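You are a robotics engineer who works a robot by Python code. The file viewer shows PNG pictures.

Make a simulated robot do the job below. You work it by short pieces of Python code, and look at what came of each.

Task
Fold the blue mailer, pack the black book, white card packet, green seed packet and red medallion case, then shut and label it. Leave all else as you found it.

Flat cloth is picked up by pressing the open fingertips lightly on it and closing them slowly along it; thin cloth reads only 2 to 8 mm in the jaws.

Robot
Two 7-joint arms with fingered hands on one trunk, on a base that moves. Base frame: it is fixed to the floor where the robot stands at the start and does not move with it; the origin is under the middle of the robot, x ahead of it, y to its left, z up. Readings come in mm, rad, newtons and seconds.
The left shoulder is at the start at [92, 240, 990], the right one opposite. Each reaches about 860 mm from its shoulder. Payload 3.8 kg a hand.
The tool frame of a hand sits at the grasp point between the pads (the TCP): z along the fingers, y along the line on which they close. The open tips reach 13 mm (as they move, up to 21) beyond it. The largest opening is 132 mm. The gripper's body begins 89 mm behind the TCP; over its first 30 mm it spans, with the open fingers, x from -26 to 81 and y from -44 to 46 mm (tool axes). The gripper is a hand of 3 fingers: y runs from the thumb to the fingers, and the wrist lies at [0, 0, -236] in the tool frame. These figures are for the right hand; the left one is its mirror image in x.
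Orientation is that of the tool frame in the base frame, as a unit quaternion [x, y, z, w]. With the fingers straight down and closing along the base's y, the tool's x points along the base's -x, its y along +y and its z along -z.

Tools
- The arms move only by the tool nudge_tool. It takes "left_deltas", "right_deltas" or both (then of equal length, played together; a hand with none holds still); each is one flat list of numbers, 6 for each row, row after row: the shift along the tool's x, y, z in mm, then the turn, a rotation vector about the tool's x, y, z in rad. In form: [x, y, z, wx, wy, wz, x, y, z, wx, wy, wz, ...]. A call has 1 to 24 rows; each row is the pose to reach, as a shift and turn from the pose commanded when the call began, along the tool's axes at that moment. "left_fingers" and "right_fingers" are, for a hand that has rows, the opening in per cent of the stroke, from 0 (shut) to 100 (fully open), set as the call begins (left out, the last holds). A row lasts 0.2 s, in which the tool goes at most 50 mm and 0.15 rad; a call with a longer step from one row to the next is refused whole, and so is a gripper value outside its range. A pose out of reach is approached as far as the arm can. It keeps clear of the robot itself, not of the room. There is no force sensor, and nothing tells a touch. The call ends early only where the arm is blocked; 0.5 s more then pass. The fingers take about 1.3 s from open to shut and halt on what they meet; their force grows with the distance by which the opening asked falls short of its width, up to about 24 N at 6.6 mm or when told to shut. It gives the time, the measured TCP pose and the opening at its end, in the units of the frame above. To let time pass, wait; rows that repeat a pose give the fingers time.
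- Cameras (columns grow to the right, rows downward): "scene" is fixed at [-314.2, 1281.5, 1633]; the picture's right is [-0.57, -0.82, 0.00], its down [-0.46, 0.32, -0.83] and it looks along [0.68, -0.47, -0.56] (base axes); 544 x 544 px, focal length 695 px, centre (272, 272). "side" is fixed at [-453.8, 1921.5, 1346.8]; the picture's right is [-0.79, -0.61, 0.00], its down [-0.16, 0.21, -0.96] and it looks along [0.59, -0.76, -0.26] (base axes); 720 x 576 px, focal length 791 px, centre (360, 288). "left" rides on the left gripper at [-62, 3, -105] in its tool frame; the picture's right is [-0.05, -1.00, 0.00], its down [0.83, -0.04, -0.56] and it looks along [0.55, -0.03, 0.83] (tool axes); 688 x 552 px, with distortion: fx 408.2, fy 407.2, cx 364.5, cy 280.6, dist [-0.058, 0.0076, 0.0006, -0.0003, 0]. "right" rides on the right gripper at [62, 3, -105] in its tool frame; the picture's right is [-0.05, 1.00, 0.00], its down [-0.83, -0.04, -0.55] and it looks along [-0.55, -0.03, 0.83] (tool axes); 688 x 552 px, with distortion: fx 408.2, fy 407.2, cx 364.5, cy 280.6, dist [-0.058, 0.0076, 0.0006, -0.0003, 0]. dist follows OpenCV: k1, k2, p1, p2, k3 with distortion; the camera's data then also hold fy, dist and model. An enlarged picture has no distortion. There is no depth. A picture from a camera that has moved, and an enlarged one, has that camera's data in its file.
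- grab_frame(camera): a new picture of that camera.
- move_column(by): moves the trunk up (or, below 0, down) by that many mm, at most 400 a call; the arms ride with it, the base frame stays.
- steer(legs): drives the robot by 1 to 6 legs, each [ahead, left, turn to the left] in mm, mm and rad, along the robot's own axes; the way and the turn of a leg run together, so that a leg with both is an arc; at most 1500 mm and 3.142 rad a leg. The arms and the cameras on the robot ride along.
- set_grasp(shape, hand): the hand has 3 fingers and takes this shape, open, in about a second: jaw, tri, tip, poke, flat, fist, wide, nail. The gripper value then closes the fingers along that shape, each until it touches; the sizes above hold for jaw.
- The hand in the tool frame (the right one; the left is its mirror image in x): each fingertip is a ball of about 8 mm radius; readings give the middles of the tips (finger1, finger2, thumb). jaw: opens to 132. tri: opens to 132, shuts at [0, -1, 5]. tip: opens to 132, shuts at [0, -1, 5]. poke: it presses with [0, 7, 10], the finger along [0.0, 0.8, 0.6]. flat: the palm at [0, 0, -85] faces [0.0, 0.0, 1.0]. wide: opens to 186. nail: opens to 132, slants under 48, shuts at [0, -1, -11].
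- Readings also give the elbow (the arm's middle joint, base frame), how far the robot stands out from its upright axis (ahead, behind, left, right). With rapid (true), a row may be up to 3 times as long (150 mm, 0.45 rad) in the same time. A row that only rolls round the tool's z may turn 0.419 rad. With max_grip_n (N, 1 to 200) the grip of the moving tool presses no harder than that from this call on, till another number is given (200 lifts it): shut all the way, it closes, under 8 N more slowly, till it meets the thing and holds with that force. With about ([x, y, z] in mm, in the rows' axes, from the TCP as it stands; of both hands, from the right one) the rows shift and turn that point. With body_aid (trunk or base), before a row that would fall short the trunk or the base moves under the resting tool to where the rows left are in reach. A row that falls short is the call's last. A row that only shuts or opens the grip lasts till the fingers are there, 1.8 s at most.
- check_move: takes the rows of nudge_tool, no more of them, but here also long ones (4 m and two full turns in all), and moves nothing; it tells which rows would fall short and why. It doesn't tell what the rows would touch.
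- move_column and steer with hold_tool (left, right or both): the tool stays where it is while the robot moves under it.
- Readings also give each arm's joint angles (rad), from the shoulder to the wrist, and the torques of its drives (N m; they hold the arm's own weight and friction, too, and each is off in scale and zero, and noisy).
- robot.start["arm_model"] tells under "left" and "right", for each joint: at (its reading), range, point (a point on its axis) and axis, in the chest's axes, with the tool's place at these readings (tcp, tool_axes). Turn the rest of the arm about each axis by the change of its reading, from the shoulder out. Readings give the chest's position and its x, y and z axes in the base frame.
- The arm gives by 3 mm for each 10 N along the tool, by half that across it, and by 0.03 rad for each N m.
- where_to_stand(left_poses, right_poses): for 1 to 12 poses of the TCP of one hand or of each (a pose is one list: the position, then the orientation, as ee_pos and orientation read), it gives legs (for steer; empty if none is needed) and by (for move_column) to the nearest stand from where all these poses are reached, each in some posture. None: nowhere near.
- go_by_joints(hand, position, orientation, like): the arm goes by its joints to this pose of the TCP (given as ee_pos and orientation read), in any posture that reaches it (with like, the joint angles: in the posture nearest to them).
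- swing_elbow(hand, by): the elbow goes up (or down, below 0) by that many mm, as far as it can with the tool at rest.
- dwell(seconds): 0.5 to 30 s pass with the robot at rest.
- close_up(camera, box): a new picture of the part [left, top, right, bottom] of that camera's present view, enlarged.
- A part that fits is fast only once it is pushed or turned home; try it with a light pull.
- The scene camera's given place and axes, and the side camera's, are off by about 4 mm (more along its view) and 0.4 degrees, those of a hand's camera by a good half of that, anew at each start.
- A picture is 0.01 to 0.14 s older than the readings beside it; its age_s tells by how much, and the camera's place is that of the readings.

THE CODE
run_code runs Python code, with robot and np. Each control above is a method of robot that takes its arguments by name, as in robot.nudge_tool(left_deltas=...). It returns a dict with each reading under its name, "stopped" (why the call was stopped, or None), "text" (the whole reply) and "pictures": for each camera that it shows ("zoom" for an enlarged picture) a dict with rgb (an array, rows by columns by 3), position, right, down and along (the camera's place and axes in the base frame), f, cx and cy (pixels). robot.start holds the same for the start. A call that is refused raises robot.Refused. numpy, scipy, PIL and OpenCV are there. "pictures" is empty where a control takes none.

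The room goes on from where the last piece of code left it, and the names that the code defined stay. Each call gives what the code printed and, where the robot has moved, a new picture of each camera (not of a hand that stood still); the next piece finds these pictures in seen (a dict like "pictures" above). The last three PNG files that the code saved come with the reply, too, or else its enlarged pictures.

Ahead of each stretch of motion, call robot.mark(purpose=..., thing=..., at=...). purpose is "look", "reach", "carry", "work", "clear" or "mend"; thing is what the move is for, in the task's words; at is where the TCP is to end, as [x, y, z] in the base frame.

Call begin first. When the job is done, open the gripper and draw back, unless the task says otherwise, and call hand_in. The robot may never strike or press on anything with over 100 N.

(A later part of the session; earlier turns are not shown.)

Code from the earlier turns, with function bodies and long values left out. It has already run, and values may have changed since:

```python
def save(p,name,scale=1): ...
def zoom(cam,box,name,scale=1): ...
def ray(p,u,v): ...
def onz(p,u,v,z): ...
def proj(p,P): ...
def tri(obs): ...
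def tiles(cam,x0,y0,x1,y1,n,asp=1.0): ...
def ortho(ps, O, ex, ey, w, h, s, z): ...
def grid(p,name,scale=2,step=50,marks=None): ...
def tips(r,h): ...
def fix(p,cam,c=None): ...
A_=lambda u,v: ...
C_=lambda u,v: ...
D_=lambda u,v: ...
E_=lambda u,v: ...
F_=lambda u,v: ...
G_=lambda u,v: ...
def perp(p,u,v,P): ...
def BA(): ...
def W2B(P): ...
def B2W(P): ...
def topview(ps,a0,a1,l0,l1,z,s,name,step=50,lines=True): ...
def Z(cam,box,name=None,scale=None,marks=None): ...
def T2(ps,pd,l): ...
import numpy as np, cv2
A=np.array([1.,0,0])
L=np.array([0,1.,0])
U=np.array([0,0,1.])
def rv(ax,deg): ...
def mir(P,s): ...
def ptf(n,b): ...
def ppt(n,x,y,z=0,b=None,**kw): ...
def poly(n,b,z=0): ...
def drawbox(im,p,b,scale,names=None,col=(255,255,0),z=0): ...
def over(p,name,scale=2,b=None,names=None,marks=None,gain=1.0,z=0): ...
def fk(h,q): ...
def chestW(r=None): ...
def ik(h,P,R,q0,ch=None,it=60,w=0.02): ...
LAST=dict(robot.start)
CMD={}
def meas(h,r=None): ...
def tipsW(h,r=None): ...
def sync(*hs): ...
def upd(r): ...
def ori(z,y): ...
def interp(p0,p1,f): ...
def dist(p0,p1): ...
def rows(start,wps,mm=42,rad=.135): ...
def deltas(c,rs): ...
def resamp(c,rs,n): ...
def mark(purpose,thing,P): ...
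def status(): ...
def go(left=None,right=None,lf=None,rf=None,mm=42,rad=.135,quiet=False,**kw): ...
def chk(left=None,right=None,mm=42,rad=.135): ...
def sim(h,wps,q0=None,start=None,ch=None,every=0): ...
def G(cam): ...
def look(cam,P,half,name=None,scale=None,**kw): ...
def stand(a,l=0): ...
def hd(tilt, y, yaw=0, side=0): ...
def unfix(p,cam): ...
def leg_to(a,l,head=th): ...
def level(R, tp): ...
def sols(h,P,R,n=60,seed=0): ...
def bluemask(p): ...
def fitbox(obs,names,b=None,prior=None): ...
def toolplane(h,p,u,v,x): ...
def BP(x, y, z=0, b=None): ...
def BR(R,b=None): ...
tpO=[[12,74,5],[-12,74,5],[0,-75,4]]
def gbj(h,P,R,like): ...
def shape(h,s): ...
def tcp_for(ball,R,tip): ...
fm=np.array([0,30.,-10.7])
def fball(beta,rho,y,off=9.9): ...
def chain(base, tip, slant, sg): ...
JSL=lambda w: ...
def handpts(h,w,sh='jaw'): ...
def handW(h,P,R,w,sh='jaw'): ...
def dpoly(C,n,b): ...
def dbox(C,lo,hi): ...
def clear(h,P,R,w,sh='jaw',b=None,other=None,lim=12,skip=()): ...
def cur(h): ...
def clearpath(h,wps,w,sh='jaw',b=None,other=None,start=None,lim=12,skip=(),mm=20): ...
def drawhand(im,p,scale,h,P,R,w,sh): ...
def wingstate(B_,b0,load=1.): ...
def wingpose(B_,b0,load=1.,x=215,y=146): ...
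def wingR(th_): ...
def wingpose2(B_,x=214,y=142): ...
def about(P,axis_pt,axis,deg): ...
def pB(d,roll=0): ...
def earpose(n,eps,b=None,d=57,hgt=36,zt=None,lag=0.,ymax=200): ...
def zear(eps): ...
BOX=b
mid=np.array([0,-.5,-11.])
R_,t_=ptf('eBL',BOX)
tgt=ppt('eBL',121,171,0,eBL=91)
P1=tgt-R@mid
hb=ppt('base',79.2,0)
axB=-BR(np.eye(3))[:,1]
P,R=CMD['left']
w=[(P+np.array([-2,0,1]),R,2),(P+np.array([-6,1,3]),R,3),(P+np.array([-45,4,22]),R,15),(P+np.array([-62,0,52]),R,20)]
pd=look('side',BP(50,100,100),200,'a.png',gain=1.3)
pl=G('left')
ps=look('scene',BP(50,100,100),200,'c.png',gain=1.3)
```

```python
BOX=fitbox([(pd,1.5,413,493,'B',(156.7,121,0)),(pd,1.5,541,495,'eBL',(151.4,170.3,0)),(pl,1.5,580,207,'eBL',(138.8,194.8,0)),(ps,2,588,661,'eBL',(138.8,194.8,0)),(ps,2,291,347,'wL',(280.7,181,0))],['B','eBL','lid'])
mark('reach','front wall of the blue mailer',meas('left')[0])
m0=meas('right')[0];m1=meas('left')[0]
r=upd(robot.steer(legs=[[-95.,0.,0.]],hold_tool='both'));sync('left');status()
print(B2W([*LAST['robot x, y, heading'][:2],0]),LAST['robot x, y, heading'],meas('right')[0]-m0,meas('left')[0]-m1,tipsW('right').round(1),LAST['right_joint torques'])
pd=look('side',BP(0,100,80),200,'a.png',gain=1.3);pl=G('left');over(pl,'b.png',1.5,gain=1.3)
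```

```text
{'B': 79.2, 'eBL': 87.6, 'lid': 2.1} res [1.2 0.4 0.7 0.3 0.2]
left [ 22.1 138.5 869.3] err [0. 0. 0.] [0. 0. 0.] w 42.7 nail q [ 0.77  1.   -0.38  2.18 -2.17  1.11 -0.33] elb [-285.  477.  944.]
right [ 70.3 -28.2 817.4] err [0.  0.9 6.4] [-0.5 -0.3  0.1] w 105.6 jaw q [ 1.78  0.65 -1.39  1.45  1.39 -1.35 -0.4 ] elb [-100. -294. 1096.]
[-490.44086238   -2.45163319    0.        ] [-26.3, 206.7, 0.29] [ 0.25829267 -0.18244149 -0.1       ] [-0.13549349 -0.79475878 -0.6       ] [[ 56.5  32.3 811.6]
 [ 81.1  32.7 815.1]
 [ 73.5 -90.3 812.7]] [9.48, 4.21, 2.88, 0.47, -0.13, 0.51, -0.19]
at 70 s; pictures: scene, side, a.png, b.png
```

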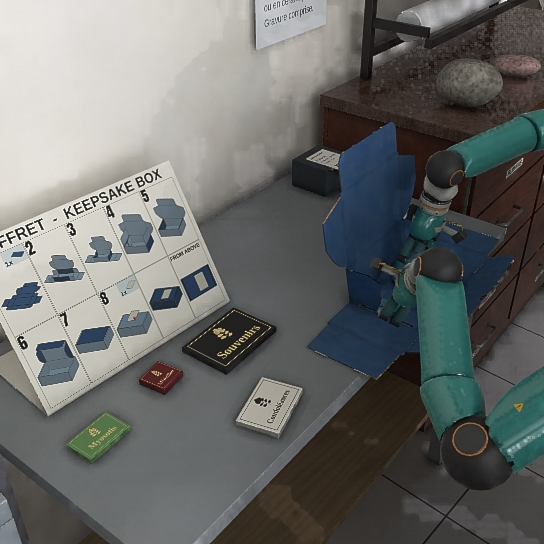

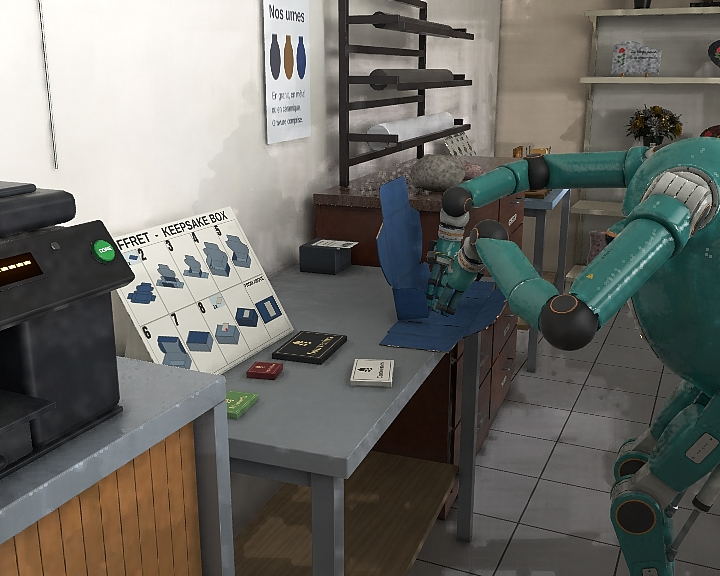

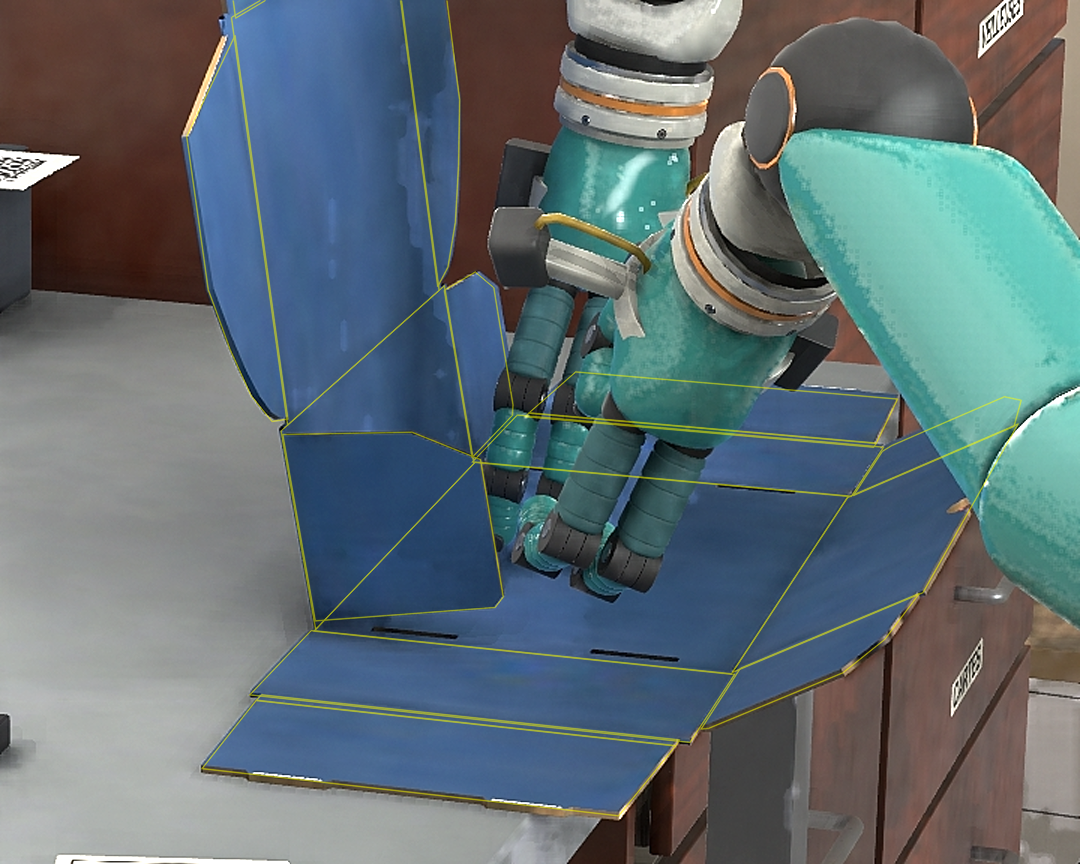

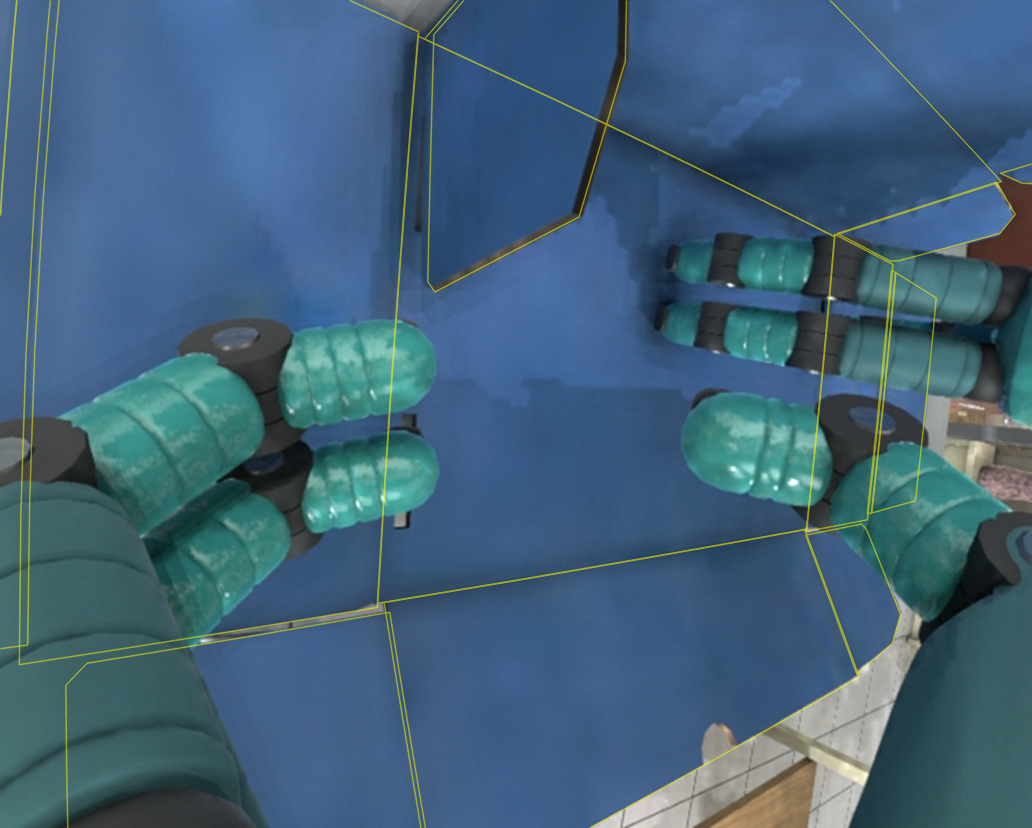

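```python
Rk=BR(hd(28,-A));Rk0=BR(hd(15,-A))
yF=66
pre=[((-10,125,885),interp(CMD['left'],(0,Rk0),.5)[1]),(tcp_for(BP(-166,yF+6,66),Rk0,fm),Rk0),(tcp_for(BP(-164,yF,22),Rk,fm),Rk,22)]
W=[]
for b_,r_ in [(27,70),(40,65),(55,63),(70,62),(85,62),(100,62),(113,62),(125,62),(135,62)]:
    Rr=BR(hd(28-max(b_-85,0)*.25,-A));P=tcp_for(fball(b_,r_,yF),Rr,fm);W.append((P,Rr,18));print(b_,P.round(0),clear('left',P,Rr,43,'nail',dict(BOX,F=max(b_,29)),cur('right'),lim=10),clear('right',*cur('right'),b=dict(BOX,F=b_),skip=('base','table')))
clearpath('left',pre,43,'nail',lim=8,other=cur('right'))
sim('left',pre+W);chk(left=pre+W)
```

```text
27 [-74.  82. 830.] ['F:f1T 3'] ['SR:thT 7']
40 [-63.  82. 841.] ['F:f1T 0'] ['SR:thT 7']
55 [-51.  83. 853.] ['F:f1T 0'] ['SR:thT 7']
70 [-37.  83. 862.] ['F:f1T 0'] ['SR:thT 7']
85 [-22.  84. 868.] ['F:f2T 1'] ['SR:thT 7']
100 [ -5.  84. 868.] ['F:f2T 1'] ['SR:thT 7']
113 [  9.  85. 864.] ['F:f2T 1'] ['SR:thT 7']
125 [ 21.  85. 858.] ['F:f1T 1'] ['SR:thT 7']
135 [ 30.  86. 851.] ['F:f2T 1'] ['SR:thT 7']
left rows 24 worst 0.1 margins [1.2  1.22 1.19 0.12 0.49 0.14 1.16] end q [ 1.77  0.9  -1.37  1.87 -1.88  1.39  1.43] elbow [-124.  365. 1120.]
every row is in reach
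left fingertips at the last pose, as now bent (base frame): [[415.0, 444.0, 854.0], [422.0, 421.0, 853.0], [473.0, 451.0, 871.0]]
at 70 s; pictures: scene, side
```

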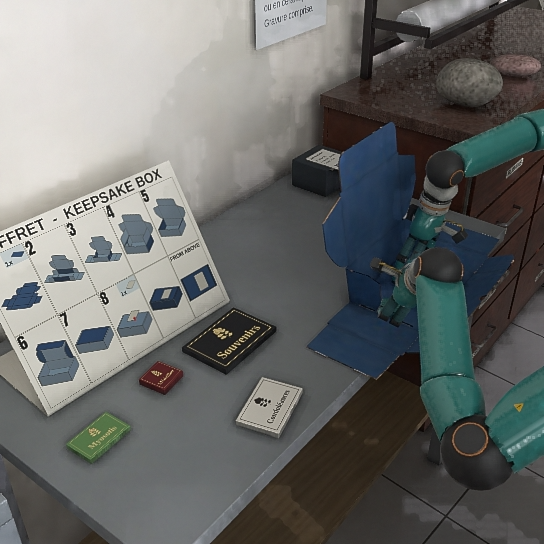

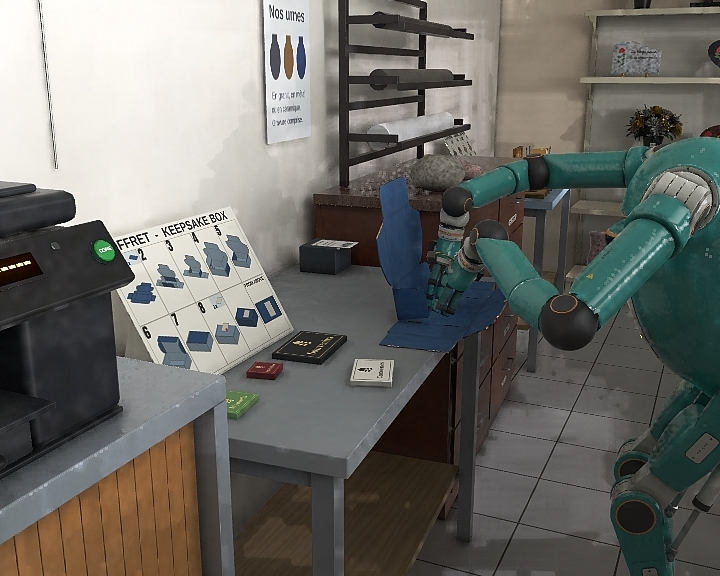

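```python
mark('reach','front wall of the blue mailer',W[0][0])
go(left=pre+W[:1],right=[(CMD['right'][0]-U*1.5,None)],quiet=True)
mark('work','front wall of the blue mailer',W[-1][0])
go(left=W[1:6]);BOX['F']=100
print(LAST['left_joint torques'])
pd=look('side',BP(0,100,80),200,'a.png',gain=1.3);pl=G('left');over(pl,'b.png',1.5,gain=1.3)
```

```text
left [ -5.1  86.6 865.9] err [ 0.4  2.1 -1.8] [-0.2 -0.   0.1] w 43.9 nail q [ 1.52  0.86 -1.08  2.13 -2.17  1.68  1.54] elb [-135.  382. 1053.]
right [ 72.9 -28.6 818. ] err [2.5 0.6 8.5] [-0.3 -0.6  0. ] w 105.0 jaw q [ 1.78  0.65 -1.38  1.44  1.39 -1.35 -0.4 ] elb [ -99. -295. 1098.]
[13.35, 2.72, 6.97, 1.17, -0.99, -0.61, 0.0]
at 76 s; pictures: scene, left, side, a.png, b.png
```

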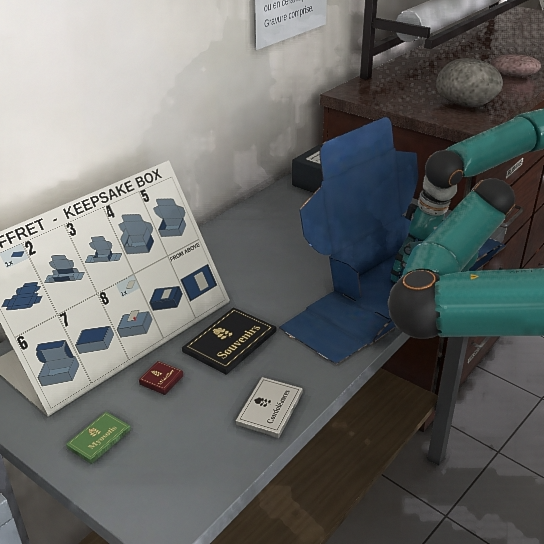

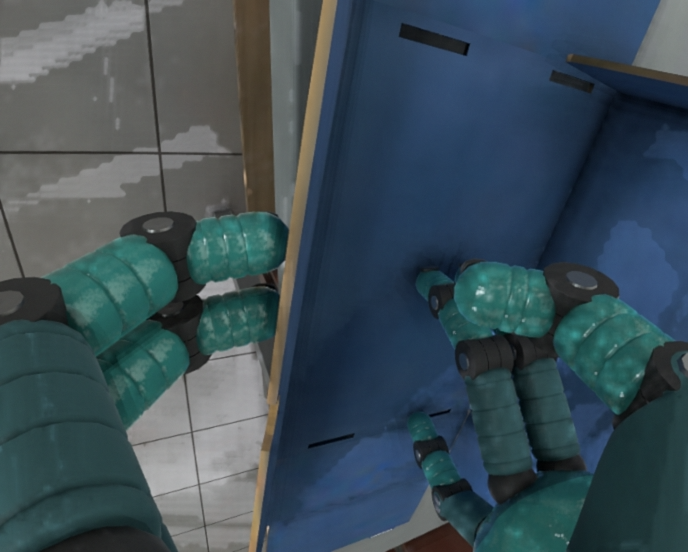

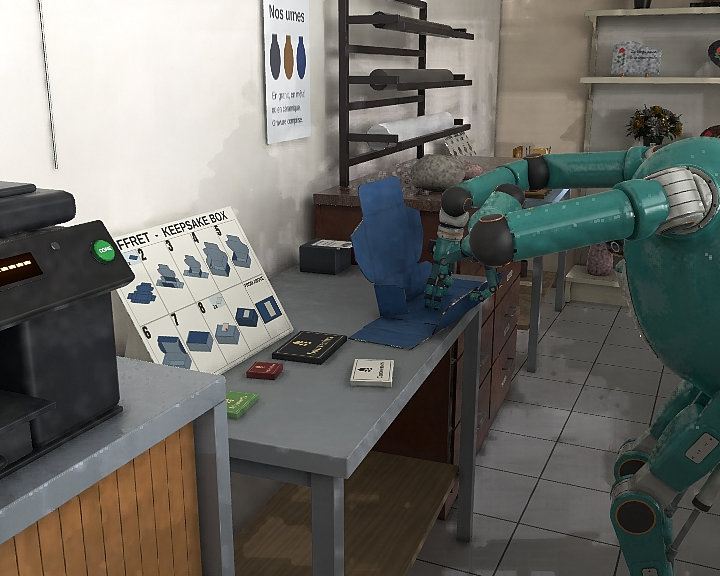

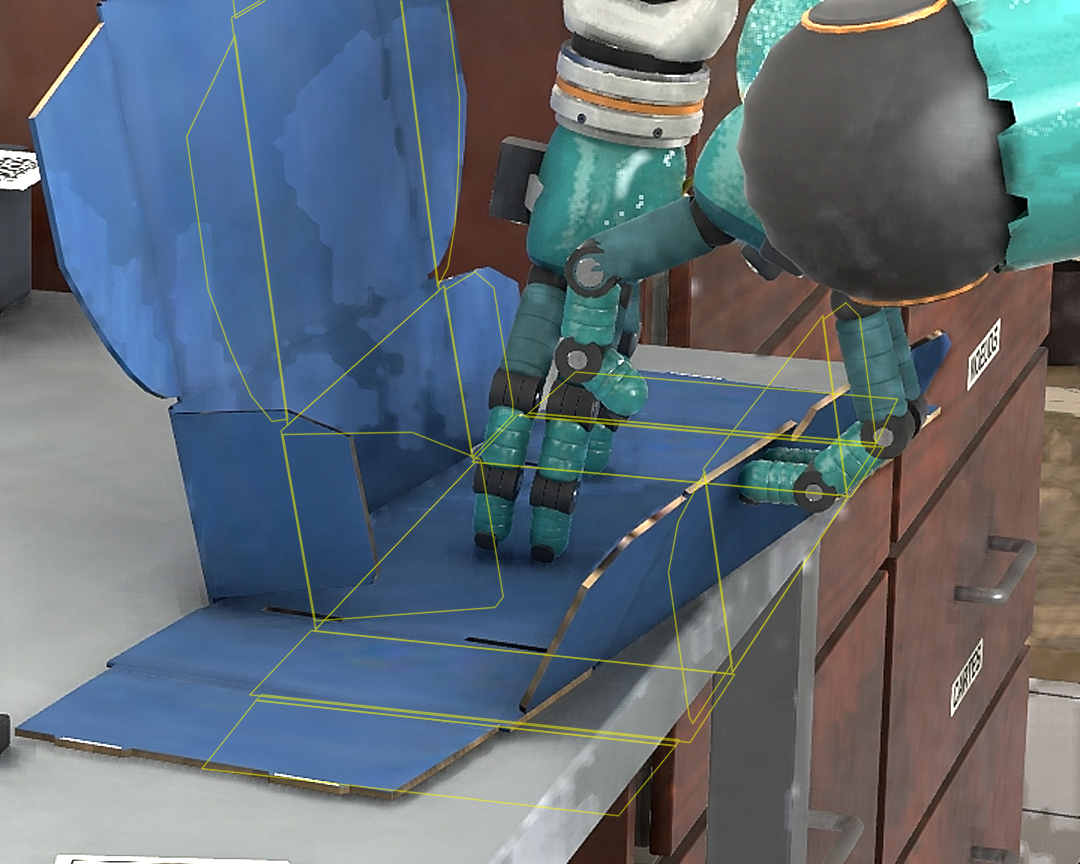

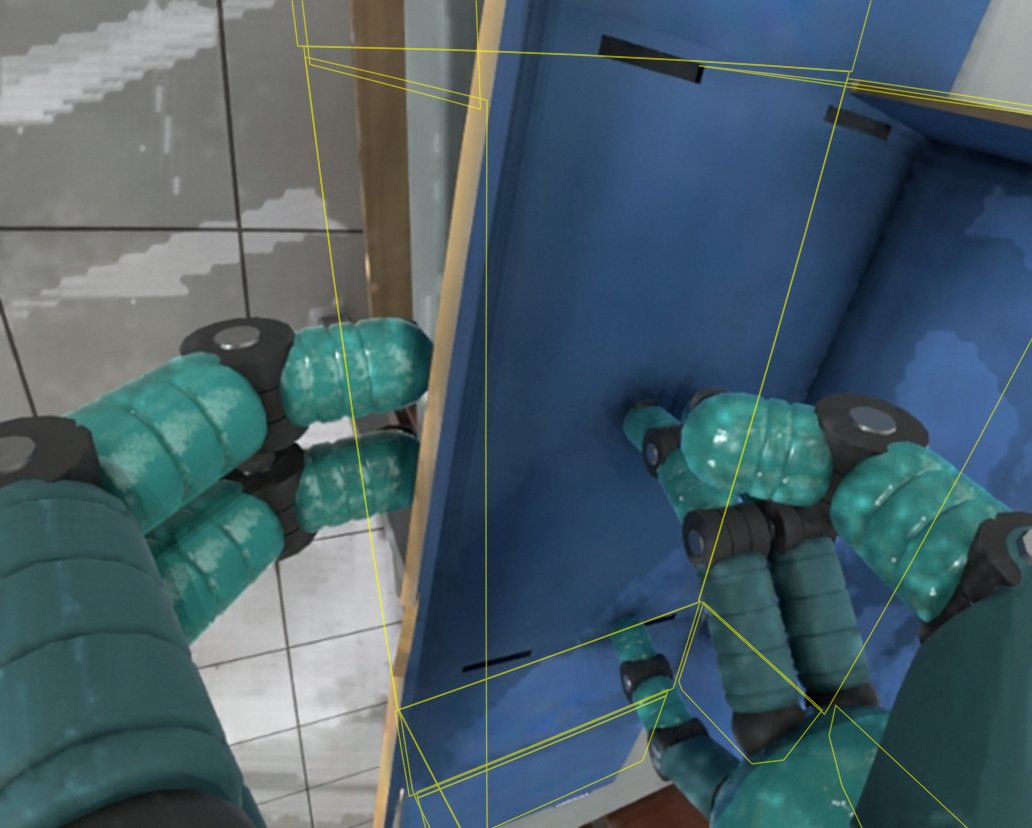

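```python
BOX=fitbox([(pd,1.5,16,731,'IL',(73,284.2,1.4)),(pd,1.5,397,793,'IL',(-73,284.2,1.4)),(pd,1.5,170,409,'B',(156.7,121,0)),(pd,1.5,586,582,'eFL',(-138.8,194.8,0)),(pd,1.5,686,494,'F',(-156.6,121,0)),(pl,1.5,600,44,'base',(-57.5,116.6,1.4)),(pl,1.5,888,131,'base',(57.8,116.6,1.4)),(pl,1.5,464,668,'base',(-57.5,-116.6,1.4))],['a','l','yaw','F','B'])
print([(rv(U,-BOX['yaw'])@(t-BP(0,0))).round(0) for t in tipsW('right')])
def bow(d): return rv(L,d)
FREEQ=[('right',[2.272,0.443,-0.901,1.513,1.703,-2.011,0.058],[13.06,4.16,6.56,-0.04,-0.09,0.04,-0.09],32.5),('right',[2.094,0.391,-0.881,1.421,1.655,-2.009,-0.042],[12.92,3.98,6.29,0.03,-0.04,-0.1,-0.09],22.5),('right',[1.74,0.73,-1.25,1.67,1.23,-1.45,-0.24],[13.72,4.36,7.23,1.46,-0.26,0.07,-0.04],22.5),
('left',[1.051,2.299,-0.346,1.913,-0.913,1.539,-1.234],[4.02,6.71,4.69,-1.58,0,-0.13,-0.04],32.5),('left',[0.513,2.084,0.127,1.812,-1.037,1.663,-1.15],[5.56,7.63,5.29,-1.48,-0.01,0.08,-0.01],22.5),('left',[1.95,1.17,-1.59,2.42,-2.15,1.33,1.74],[11.15,1.98,5.01,0.63,-0.29,0.25,-0.08],22.5),('left',[0.546,1.07,-0.298,2.508,-2.288,1.15,-0.164],[5.42,5.38,4.67,2.01,-0.33,-0.85,-0.02],22.5)]
def greg(h,q,cR):
    p,R,pts,axs=fk(h,q);up=cR.T@U;cols=[]
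    for X,last in [(pts[2],2),(pts[3],3),(pts[5],5),(p,7)]:
        cols.append([axs[j]@np.cross(X-pts[j],up)/1000 if j<last else 0 for j in range(7)])
    return np.array(cols).T
Am=np.vstack([greg(h,q,bow(d)) for h,q,t,d in FREEQ]);bm=np.concatenate([t for h,q,t,d in FREEQ]);GW=np.linalg.lstsq(Am,bm,rcond=None)[0];print(GW.round(1),(Am@GW-bm).reshape(-1,7).round(1))
def force(h,q=None,t=None):
    q=np.array(LAST[h+'_joint angles'] if q is None else q);t=np.array(LAST[h+'_joint torques'] if t is None else t);cR=chestW()[1];p,R,pts,axs=fk(h,q)
    e=t-greg(h,q,cR)@GW;J=np.c_[np.cross(axs,p-pts)/1000,axs];w=np.array([1/.5,1/.4,1/.4,1/.3,1/.1,1/.1,1/.06])
    x=np.linalg.lstsq(np.vstack([J*w[:,None],np.c_[np.zeros((3,3)),np.eye(3)/.3]]),np.r_[e*w,0,0,0],rcond=None)[0];return (cR@x[:3]).round(1),(cR@x[3:]).round(2)
print('right exerts',force('right'),'left exerts',force('left'))
print('earlier hold',force('right',[1.68,0.73,-1.27,1.79,1.2,-1.48,-0.08],[10.57,3.66,5.0,1.04,0.31,0.01,0.0]),force('right',[1.65,0.76,-1.3,2.07,1.1,-1.53,0.09],[8.29,2.65,3.75,1.84,0.66,0.32,0.17]))
```

```text
{'a': 70.2, 'l': 21.4, 'yaw': -7.4, 'F': 66.3, 'B': 76.6} res [1.2 0.9 0.5 2.3 1.  1.1 0.4 0.8]
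[array([-12.,   9.,  11.]), array([12., 13., 15.]), array([  20., -110.,   12.])]
[18.  11.7 12.6  5.4] [[-0.3 -0.6 -1.  -0.4  0.1 -0.   0.1]
 [ 0.  -0.  -0.8 -0.2  0.   0.1  0.1]
 [-0.1 -0.9 -0.8 -0.9 -0.   0.1  0. ]
 [ 0.4  1.4  0.1 -1.7  0.   0.1  0. ]
 [ 0.1  1.3  0.  -1.2  0.  -0.1  0. ]
 [-1.3  0.6  0.1 -0.8 -0.3 -0.1  0.1]
 [ 0.3 -0.3 -0.1  0.7  0.   0.   0. ]]
right exerts (array([-3.2, -0.7, -4.7]), array([ 0.27, -0.32,  0.26])) left exerts (array([ 1.4, -2.2,  2.5]), array([-0.02,  0.03, -0.01]))
earlier hold (array([-1.5, -1.8, -3.3]), array([0.41, 0.07, 0.09])) (array([-3.1, -1.2, -5.6]), array([ 0.5 , -0.04, -0.03]))
at 76 s; pictures: none, as the robot has not moved
```

```python
print(LAST['right_joint torques'])
BS=dict(BOX);piv=tipsW('right')[2].copy()
Rl=CMD['left'][1];tm=np.array([0.4,-31.5,-12.3])
w=[(tcp_for(fball(b_,r_,68),Rl,fm),Rl,20) for b_,r_ in [(55,64),(42,67),(28,74)]]
tb=ppt('F',-79.2-50,72,9.7,F=32)
w.append((tcp_for(tb,Rl,tm),Rl,15))
print([clear('left',P,R,43,'nail',dict(BOX,F=32),lim=6) for P,R,_ in w[2:]])
P,R=CMD['right'];Rr=rv(A,2.6);Pr=about(P,piv-U*8,A,2.6)+U*2
mark('mend','blue mailer',w[-1][0])
go(left=w,right=[(P,R),(P,R),(Pr,Rr@R)])
print(tipsW('right').round(1),LAST['right_joint torques'],force('right'))
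w=[(tcp_for(about(tb,piv,U,d),Rl,tm),Rl,9) for d in (4,8,11.5)]
go(left=w)
BOX.update(a=43.3,l=20.1,yaw=2.0,F=29)
pd=look('side',BP(0,100,80),200,'a.png',gain=1.3);pl=G('left');over(pl,'b.png',1.5,gain=1.3)
```

```text
[10.85, 2.81, 4.74, 1.72, 0.34, 0.02, -0.22]
[['F:f2T 4'], ['F:thT -2']]
left [-57.9 106.4 812.5] err [ 1.8 -1.  -0.5] [-0.  -0.2  0.1] w 43.2 nail q [ 1.38  0.91 -1.17  2.29 -2.33  1.66  1.65] elb [-160.  403. 1021.]
right [ 71.1 -29.4 819.3] err [0.8 0.  5. ] [-0.5 -0.4  0.2] w 104.9 jaw q [ 1.76  0.68 -1.36  1.47  1.39 -1.32 -0.41] elb [-101. -307. 1094.]
[[ 57.2  29.7 816.5]
 [ 81.8  31.6 819.8]
 [ 74.5 -90.6 810.5]] [13.36, 3.82, 6.9, 0.3, -0.22, 0.31, -0.16] (array([ 0.6, -0.3, -0.5]), array([0.21, 0.01, 0.18]))
left [-95.   82.4 813.2] err [2.  1.3 0.2] [-0.  -0.2  0.1] w 43.0 nail q [ 1.4   0.8  -1.22  2.36 -2.35  1.78  1.78] elb [-151.  374. 1008.]
right [ 71.4 -29.4 819.3] err [1.  0.1 5. ] [-0.5 -0.4  0.2] w 105.3 jaw q [ 1.76  0.68 -1.36  1.47  1.39 -1.32 -0.41] elb [-101. -307. 1094.]
at 80 s; pictures: scene, left, side, a.png, b.png
```

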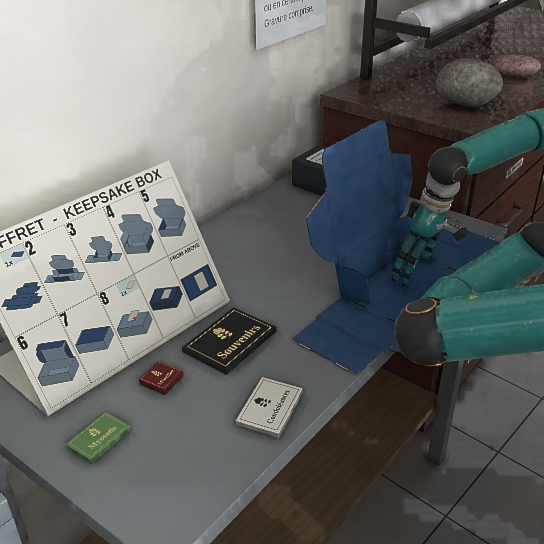

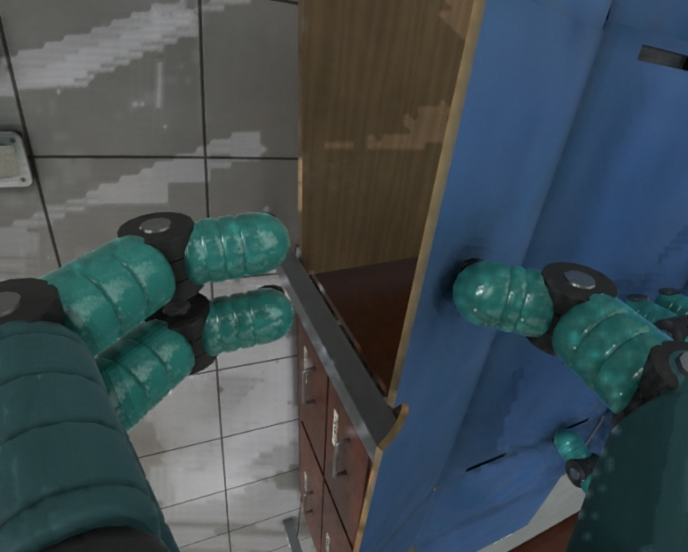

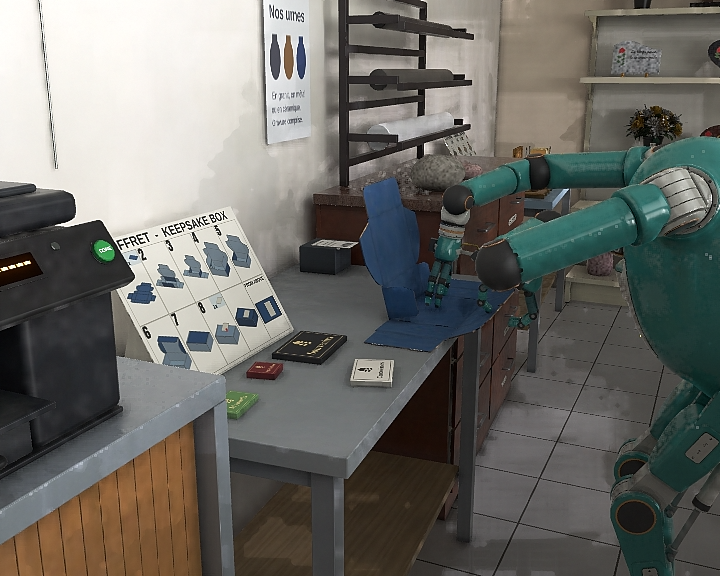

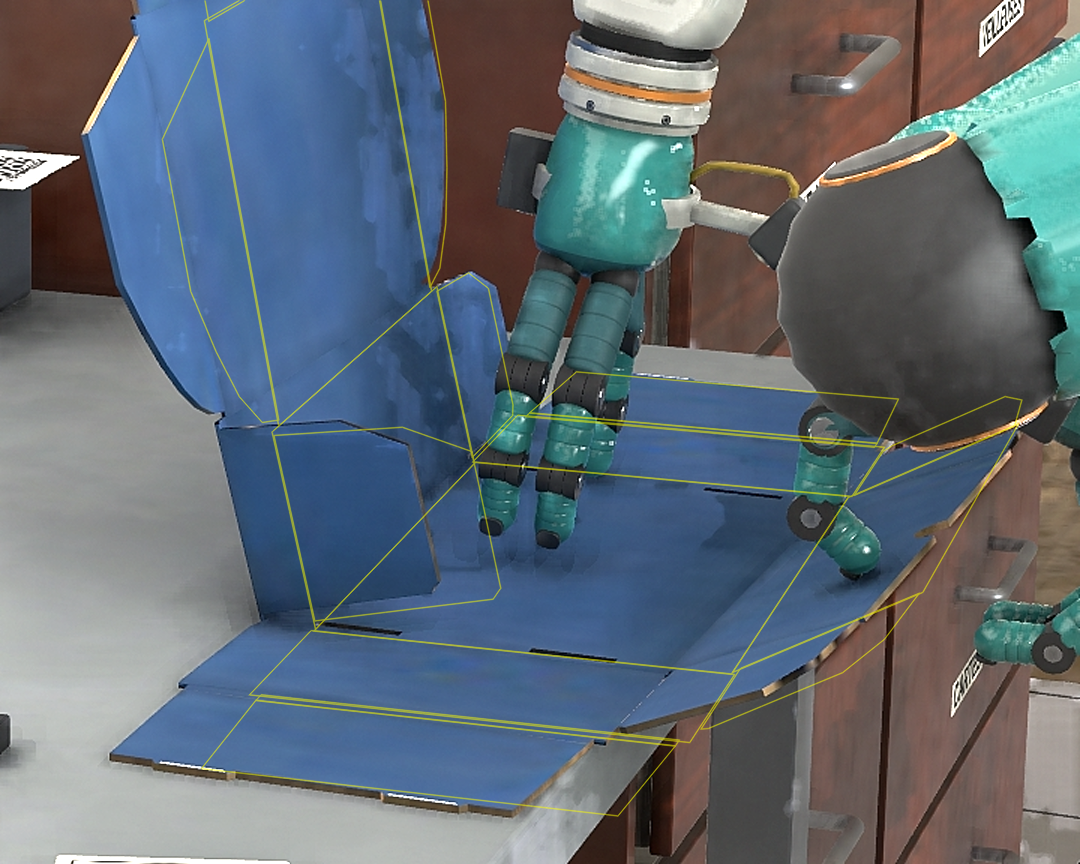

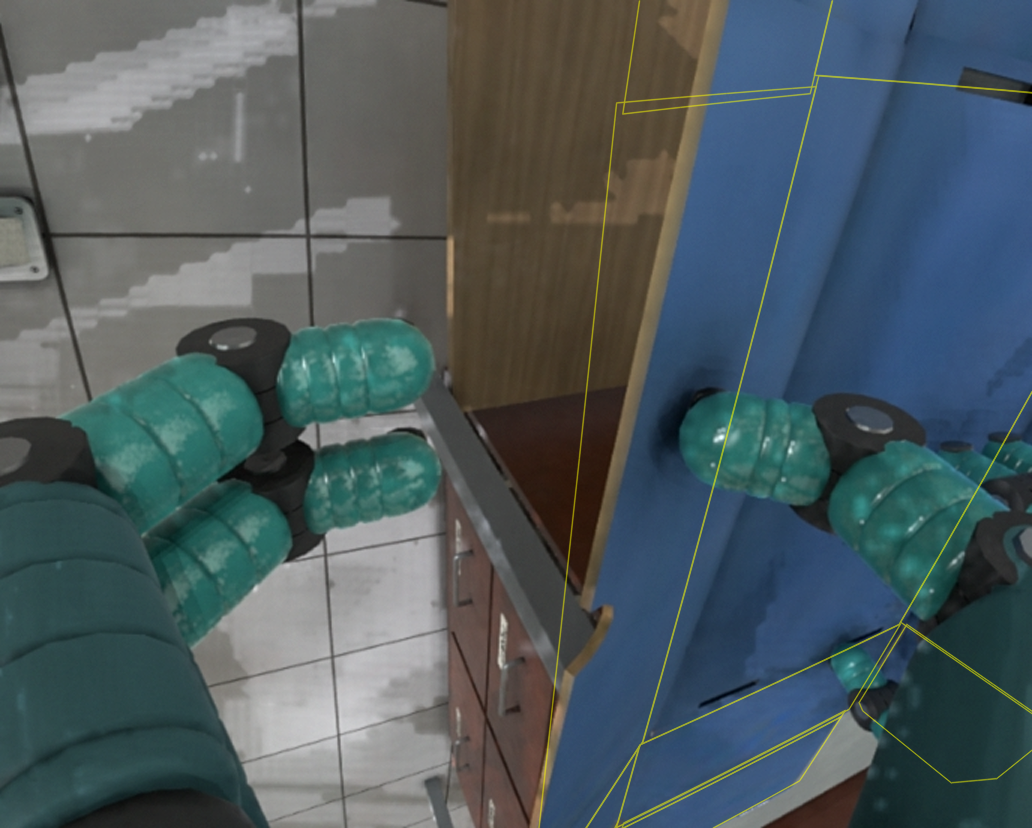

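```python
BOX=fitbox([(pd,1.5,110,755,'IL',(73,284.2,1.4)),(pd,1.5,515,809,'IL',(-73,284.2,1.4)),(pd,1.5,217,424,'B',(156.7,121,0)),(pd,1.5,769,692,'eFL',(-138.8,194.8,0)),(pd,1.5,866,618,'F',(-156.6,121,0)),(pd,1.5,782,496,'base',(-57.5,-116.6,1.4)),(pl,1.5,960,80,'base',(-57.5,116.6,1.4)),(pl,1.5,700,706,'base',(-57.5,-116.6,1.4))],['a','l','yaw','F','B'])
Rhold,dzh=level(hd(7,L),tpO);Rhold=rv(A,-0.8)@BR(Rhold);Phold=BP(22,-30,11-dzh)
P,R=CMD['right'];Pl,Rl=CMD['left']
mark('mend','base of the blue mailer',Phold)
go(right=[(P+U*6,R,6),(Phold+U*4,Rhold,6),(Phold+U*4,Rhold)],left=[(Pl+np.array([8,0,6]),Rl)],rf=100)
e0=meas('right')[0]-CMD['right'][0];t0=np.array(LAST['right_joint torques']);print(tipsW('right').round(1),t0,force('right'))
def dforce(h,t0):
    q=np.array(LAST[h+'_joint angles']);cR=chestW()[1];p,R,pts,axs=fk(h,q);e=np.array(LAST[h+'_joint torques'])-t0;J=np.c_[np.cross(axs,p-pts)/1000,axs];w=np.array([1/.5,1/.4,1/.4,1/.3,1/.1,1/.1,1/.06])
    x=np.linalg.lstsq(np.vstack([J*w[:,None],np.c_[np.zeros((3,3)),np.eye(3)/.5]]),np.r_[e*w,0,0,0],rcond=None)[0];return (cR@x[:3]).round(1),(cR@x[3:]).round(2)
go(right=[(Phold-e0-U*9,Rhold,5)]);print(tipsW('right').round(1),LAST['right_fingertips'],LAST['right_joint torques'],dforce('right',t0))
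```

```text
{'a': 55.1, 'l': 24.3, 'yaw': -2.3, 'F': 23.0, 'B': 75.1} res [1.4 0.1 0.5 1.  0.3 0.4 0.2 0.2]
left [-88.6  82.3 818.2] err [ 0.4  1.2 -0.8] [ 0.1 -0.1  0.1] w 43.0 nail q [ 1.41  0.81 -1.2   2.35 -2.33  1.77  1.76] elb [-146.  376. 1015.]
right [ 76.6  -5.5 827.6] err [0.7 1.  6.4] [-0.4 -0.1  0.1] w 130.8 jaw q [ 1.82  0.56 -1.38  1.34  1.41 -1.41 -0.35] elb [ -95. -263. 1100.]
[[ 68.3  68.5 821. ]
 [ 90.9  68.  824.2]
 [ 74.3 -80.4 823.5]] [13.95  4.51  6.86  0.36 -0.15  0.09 -0.13] (array([-0.2, -1.4,  0.7]), array([ 0.37, -0.  ,  0.17]))
SHORT clock: 82.9
left_ee_pos: [332.7, 403.8, 819.6]
left_orientation: [0.795, -0.568, 0.122, -0.172]
left_grip_width: 43.0
left_shape: nail
left_fingertips: [[-12.6, 30.4, -11.2], [12.3, 30.0, -10.9], [-0.1, -31.3, -11.8]]
left_joint angles: [1.407, 0.812, -1.201, 2.349, -2.33, 1.77, 1.765]
left_joint torques: [10.28, 2.1, 4.8, 1.38, -0.39, 0.02, -0.02]
left_elbow: [193.6, 668.6, 1015.3]
right_ee_pos: [516.6, 366.8, 814.8]
right_orientation: [-0.129, 0.99, 0.012, 0.064]
right_grip_width: 130.8
right_shape: jaw
right_fingertips: [[12.7, 74.6, 4.6], [-11.2, 74.0, 4.5], [0.1, -74.9, 4.4]]
right_joint 
left [-89.8  82.5 819.6] err [-0.8  1.4  0.6] [ 0.1 -0.1  0.1] w 43.0 nail q [ 1.41  0.81 -1.2   2.35 -2.33  1.77  1.76] elb [-146.  376. 1015.]
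right [ 75.6  -6.1 814.8] err [ 0.4  1.4 13. ] [ 0.3 -0.4  0.2] w 130.8 jaw q [ 1.79  0.55 -1.38  1.33  1.39 -1.38 -0.35] elb [ -97. -267. 1088.]
Traceback (most recent call last):
  File "code69", line 11, in <module>
    go(right=[(Phold-e0-U*9,Rhold,5)]);print(tipsW('right').round(1),LAST['right_fingertips'],LAST['right_joint torques'],dforce('right',t0))
    ~~^^^^^^^^^^^^^^^^^^^^^^^^^^^^^^^^
RuntimeError: move fell short
at 83 s; pictures: scene, right, left, side
```

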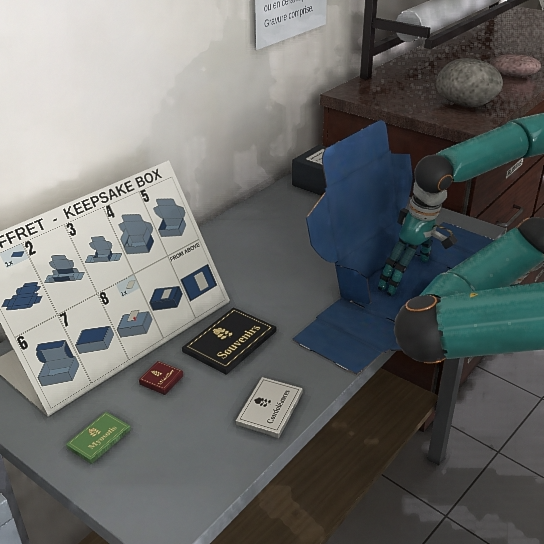

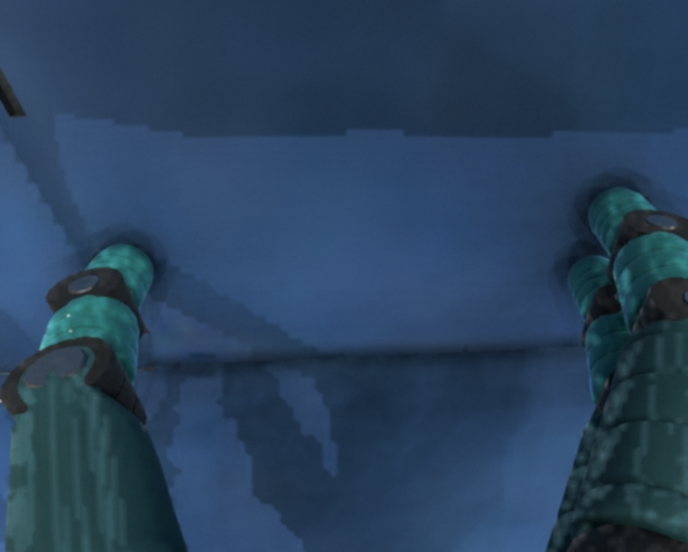

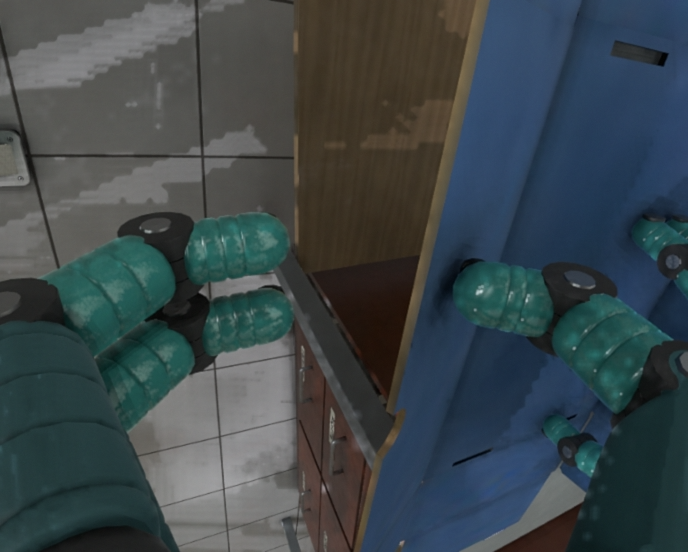

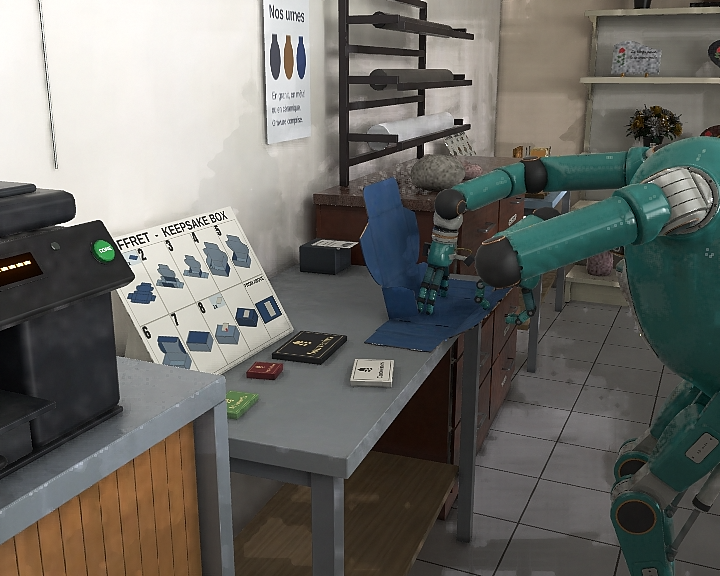

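```python
CMD['right']=(CMD['right'][0]+e0,rv(A,-0.4)@CMD['right'][1]);status()
print(tipsW('right').round(1),LAST['right_fingertips'],LAST['right_joint torques'],dforce('right',t0))
print(LAST['text'][-700:])
```

```text
left [-89.8  82.5 819.6] err [-0.8  1.4  0.6] [ 0.1 -0.1  0.1] w 43.0 nail q [ 1.41  0.81 -1.2   2.35 -2.33  1.77  1.76] elb [-146.  376. 1015.]
right [ 75.6  -6.1 814.8] err [-0.3  0.4  6.6] [ 0.7 -0.4  0.2] w 130.8 jaw q [ 1.79  0.55 -1.38  1.33  1.39 -1.38 -0.35] elb [ -97. -267. 1088.]
[[ 66.1  68.9 809.1]
 [ 89.7  67.5 812.3]
 [ 73.5 -80.9 809.9]] [[12.7, 74.6, 4.6], [-11.2, 74.0, 4.5], [0.1, -74.9, 4.4]] [8.29, 2.11, 1.63, 0.63, 0.19, 0.22, -0.22] (array([  0. ,   1.9, -13.9]), array([-0.23, -0.16,  0.06]))
5.3]
right_ee_pos: [516.6, 366.8, 814.8]
right_orientation: [-0.129, 0.99, 0.012, 0.064]
right_grip_width: 130.8
right_shape: jaw
right_fingertips: [[12.7, 74.6, 4.6], [-11.2, 74.0, 4.5], [0.1, -74.9, 4.4]]
right_joint angles: [1.791, 0.552, -1.377, 1.33, 1.391, -1.379, -0.354]
right_joint torques: [8.29, 2.11, 1.63, 0.63, 0.19, 0.22, -0.22]
right_elbow: [427.1, 67.4, 1088.0]
right joints allow a turn about the tool's z of: [4.363, -2.618]
trunk travel left (down, up): [-415.0, 67.0]
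robot x, y, heading: [-26.4, 206.6, 0.29]
stands out: [593.0, 280.0, 436.0, 330.0]
chest position: [-1.8, 213.4, 1117.2]
chest axes: [[0.8899, 0.2702, -0.3675], [-0.2904, 0.9569, 0.0003], [0.3518, 0.1065, 0.93]]
at 83 s; pictures: none, as the robot has not moved
```

```python
lib=open('lib.py').read().replace("meas(h))[0]>12 for h in RS)","meas(h))[0]>17 for h in RS) or 'out of reach' in r['text']");open('lib.py','w').write(lib)
exec(lib[lib.index('def go('):lib.index('def chk(')])
yF=84;W=[]
for b_,r_ in [(22,72),(40,67),(55,65),(70,65),(85,65),(100,65),(113,64),(125,63),(135,63)]:
    Rr=BR(hd(28-max(b_-85,0)*.25,-A));P=tcp_for(fball(b_,r_,yF),Rr,fm);W.append((P,Rr,16));print(b_,P.round(0),clear('left',P,Rr,43,'nail',dict(BOX,F=max(b_,25)),cur('right'),lim=10),clear('right',*cur('right'),b=dict(BOX,F=b_),skip=('base','table')))
mark('work','front wall of the blue mailer',W[-1][0])
go(left=W[:1],right=[(CMD['right'][0]-U*4.5,None)],quiet=True);print(dforce('right',t0))
go(left=W[1:6]);BOX['F']=100
print(dforce('right',t0),force('left'))
pd=look('side',BP(0,100,80),200,'a.png',gain=1.3);pl=G('left');over(pl,'b.png',1.5,gain=1.3)
```

```text
22 [-60. 113. 825.] ['F:f2T 4'] []
40 [-47. 112. 843.] ['F:f1T 0'] []
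55 [-35. 112. 855.] ['F:f2T 0'] []
70 [-21. 111. 865.] ['F:f1T 0'] []
85 [ -5. 111. 871.] ['F:f1T 1'] []
100 [ 12. 110. 871.] ['F:f2T 1'] []
113 [ 27. 110. 866.] ['F:f1T 1'] []
125 [ 39. 109. 859.] ['F:f2T 1'] []
135 [ 48. 109. 852.] ['F:f1T 1'] []
(array([ -0.1,   4.3, -24.5]), array([-0.77, -0.69, -0.14]))
left [ 13.9 109.3 871.2] err [ 1.4 -0.8  0.5] [ 0.1 -0.2 -0.1] w 42.6 nail q [ 1.52  0.96 -1.08  2.1  -2.13  1.57  1.39] elb [-149.  407. 1072.]
right [ 76.4  -6.2 814. ] err [ 0.5  0.3 10.3] [ 0.9 -0.5 -0. ] w 131.6 jaw q [ 1.79  0.55 -1.37  1.33  1.39 -1.38 -0.35] elb [ -94. -265. 1090.]
(array([ -0.6,   3.3, -22.5]), array([-0.34, -0.65,  0.05])) (array([ 3.5, -2.2,  0.5]), array([ 0.13, -0.1 , -0.01]))
at 87 s; pictures: scene, left, side, a.png, b.png
```

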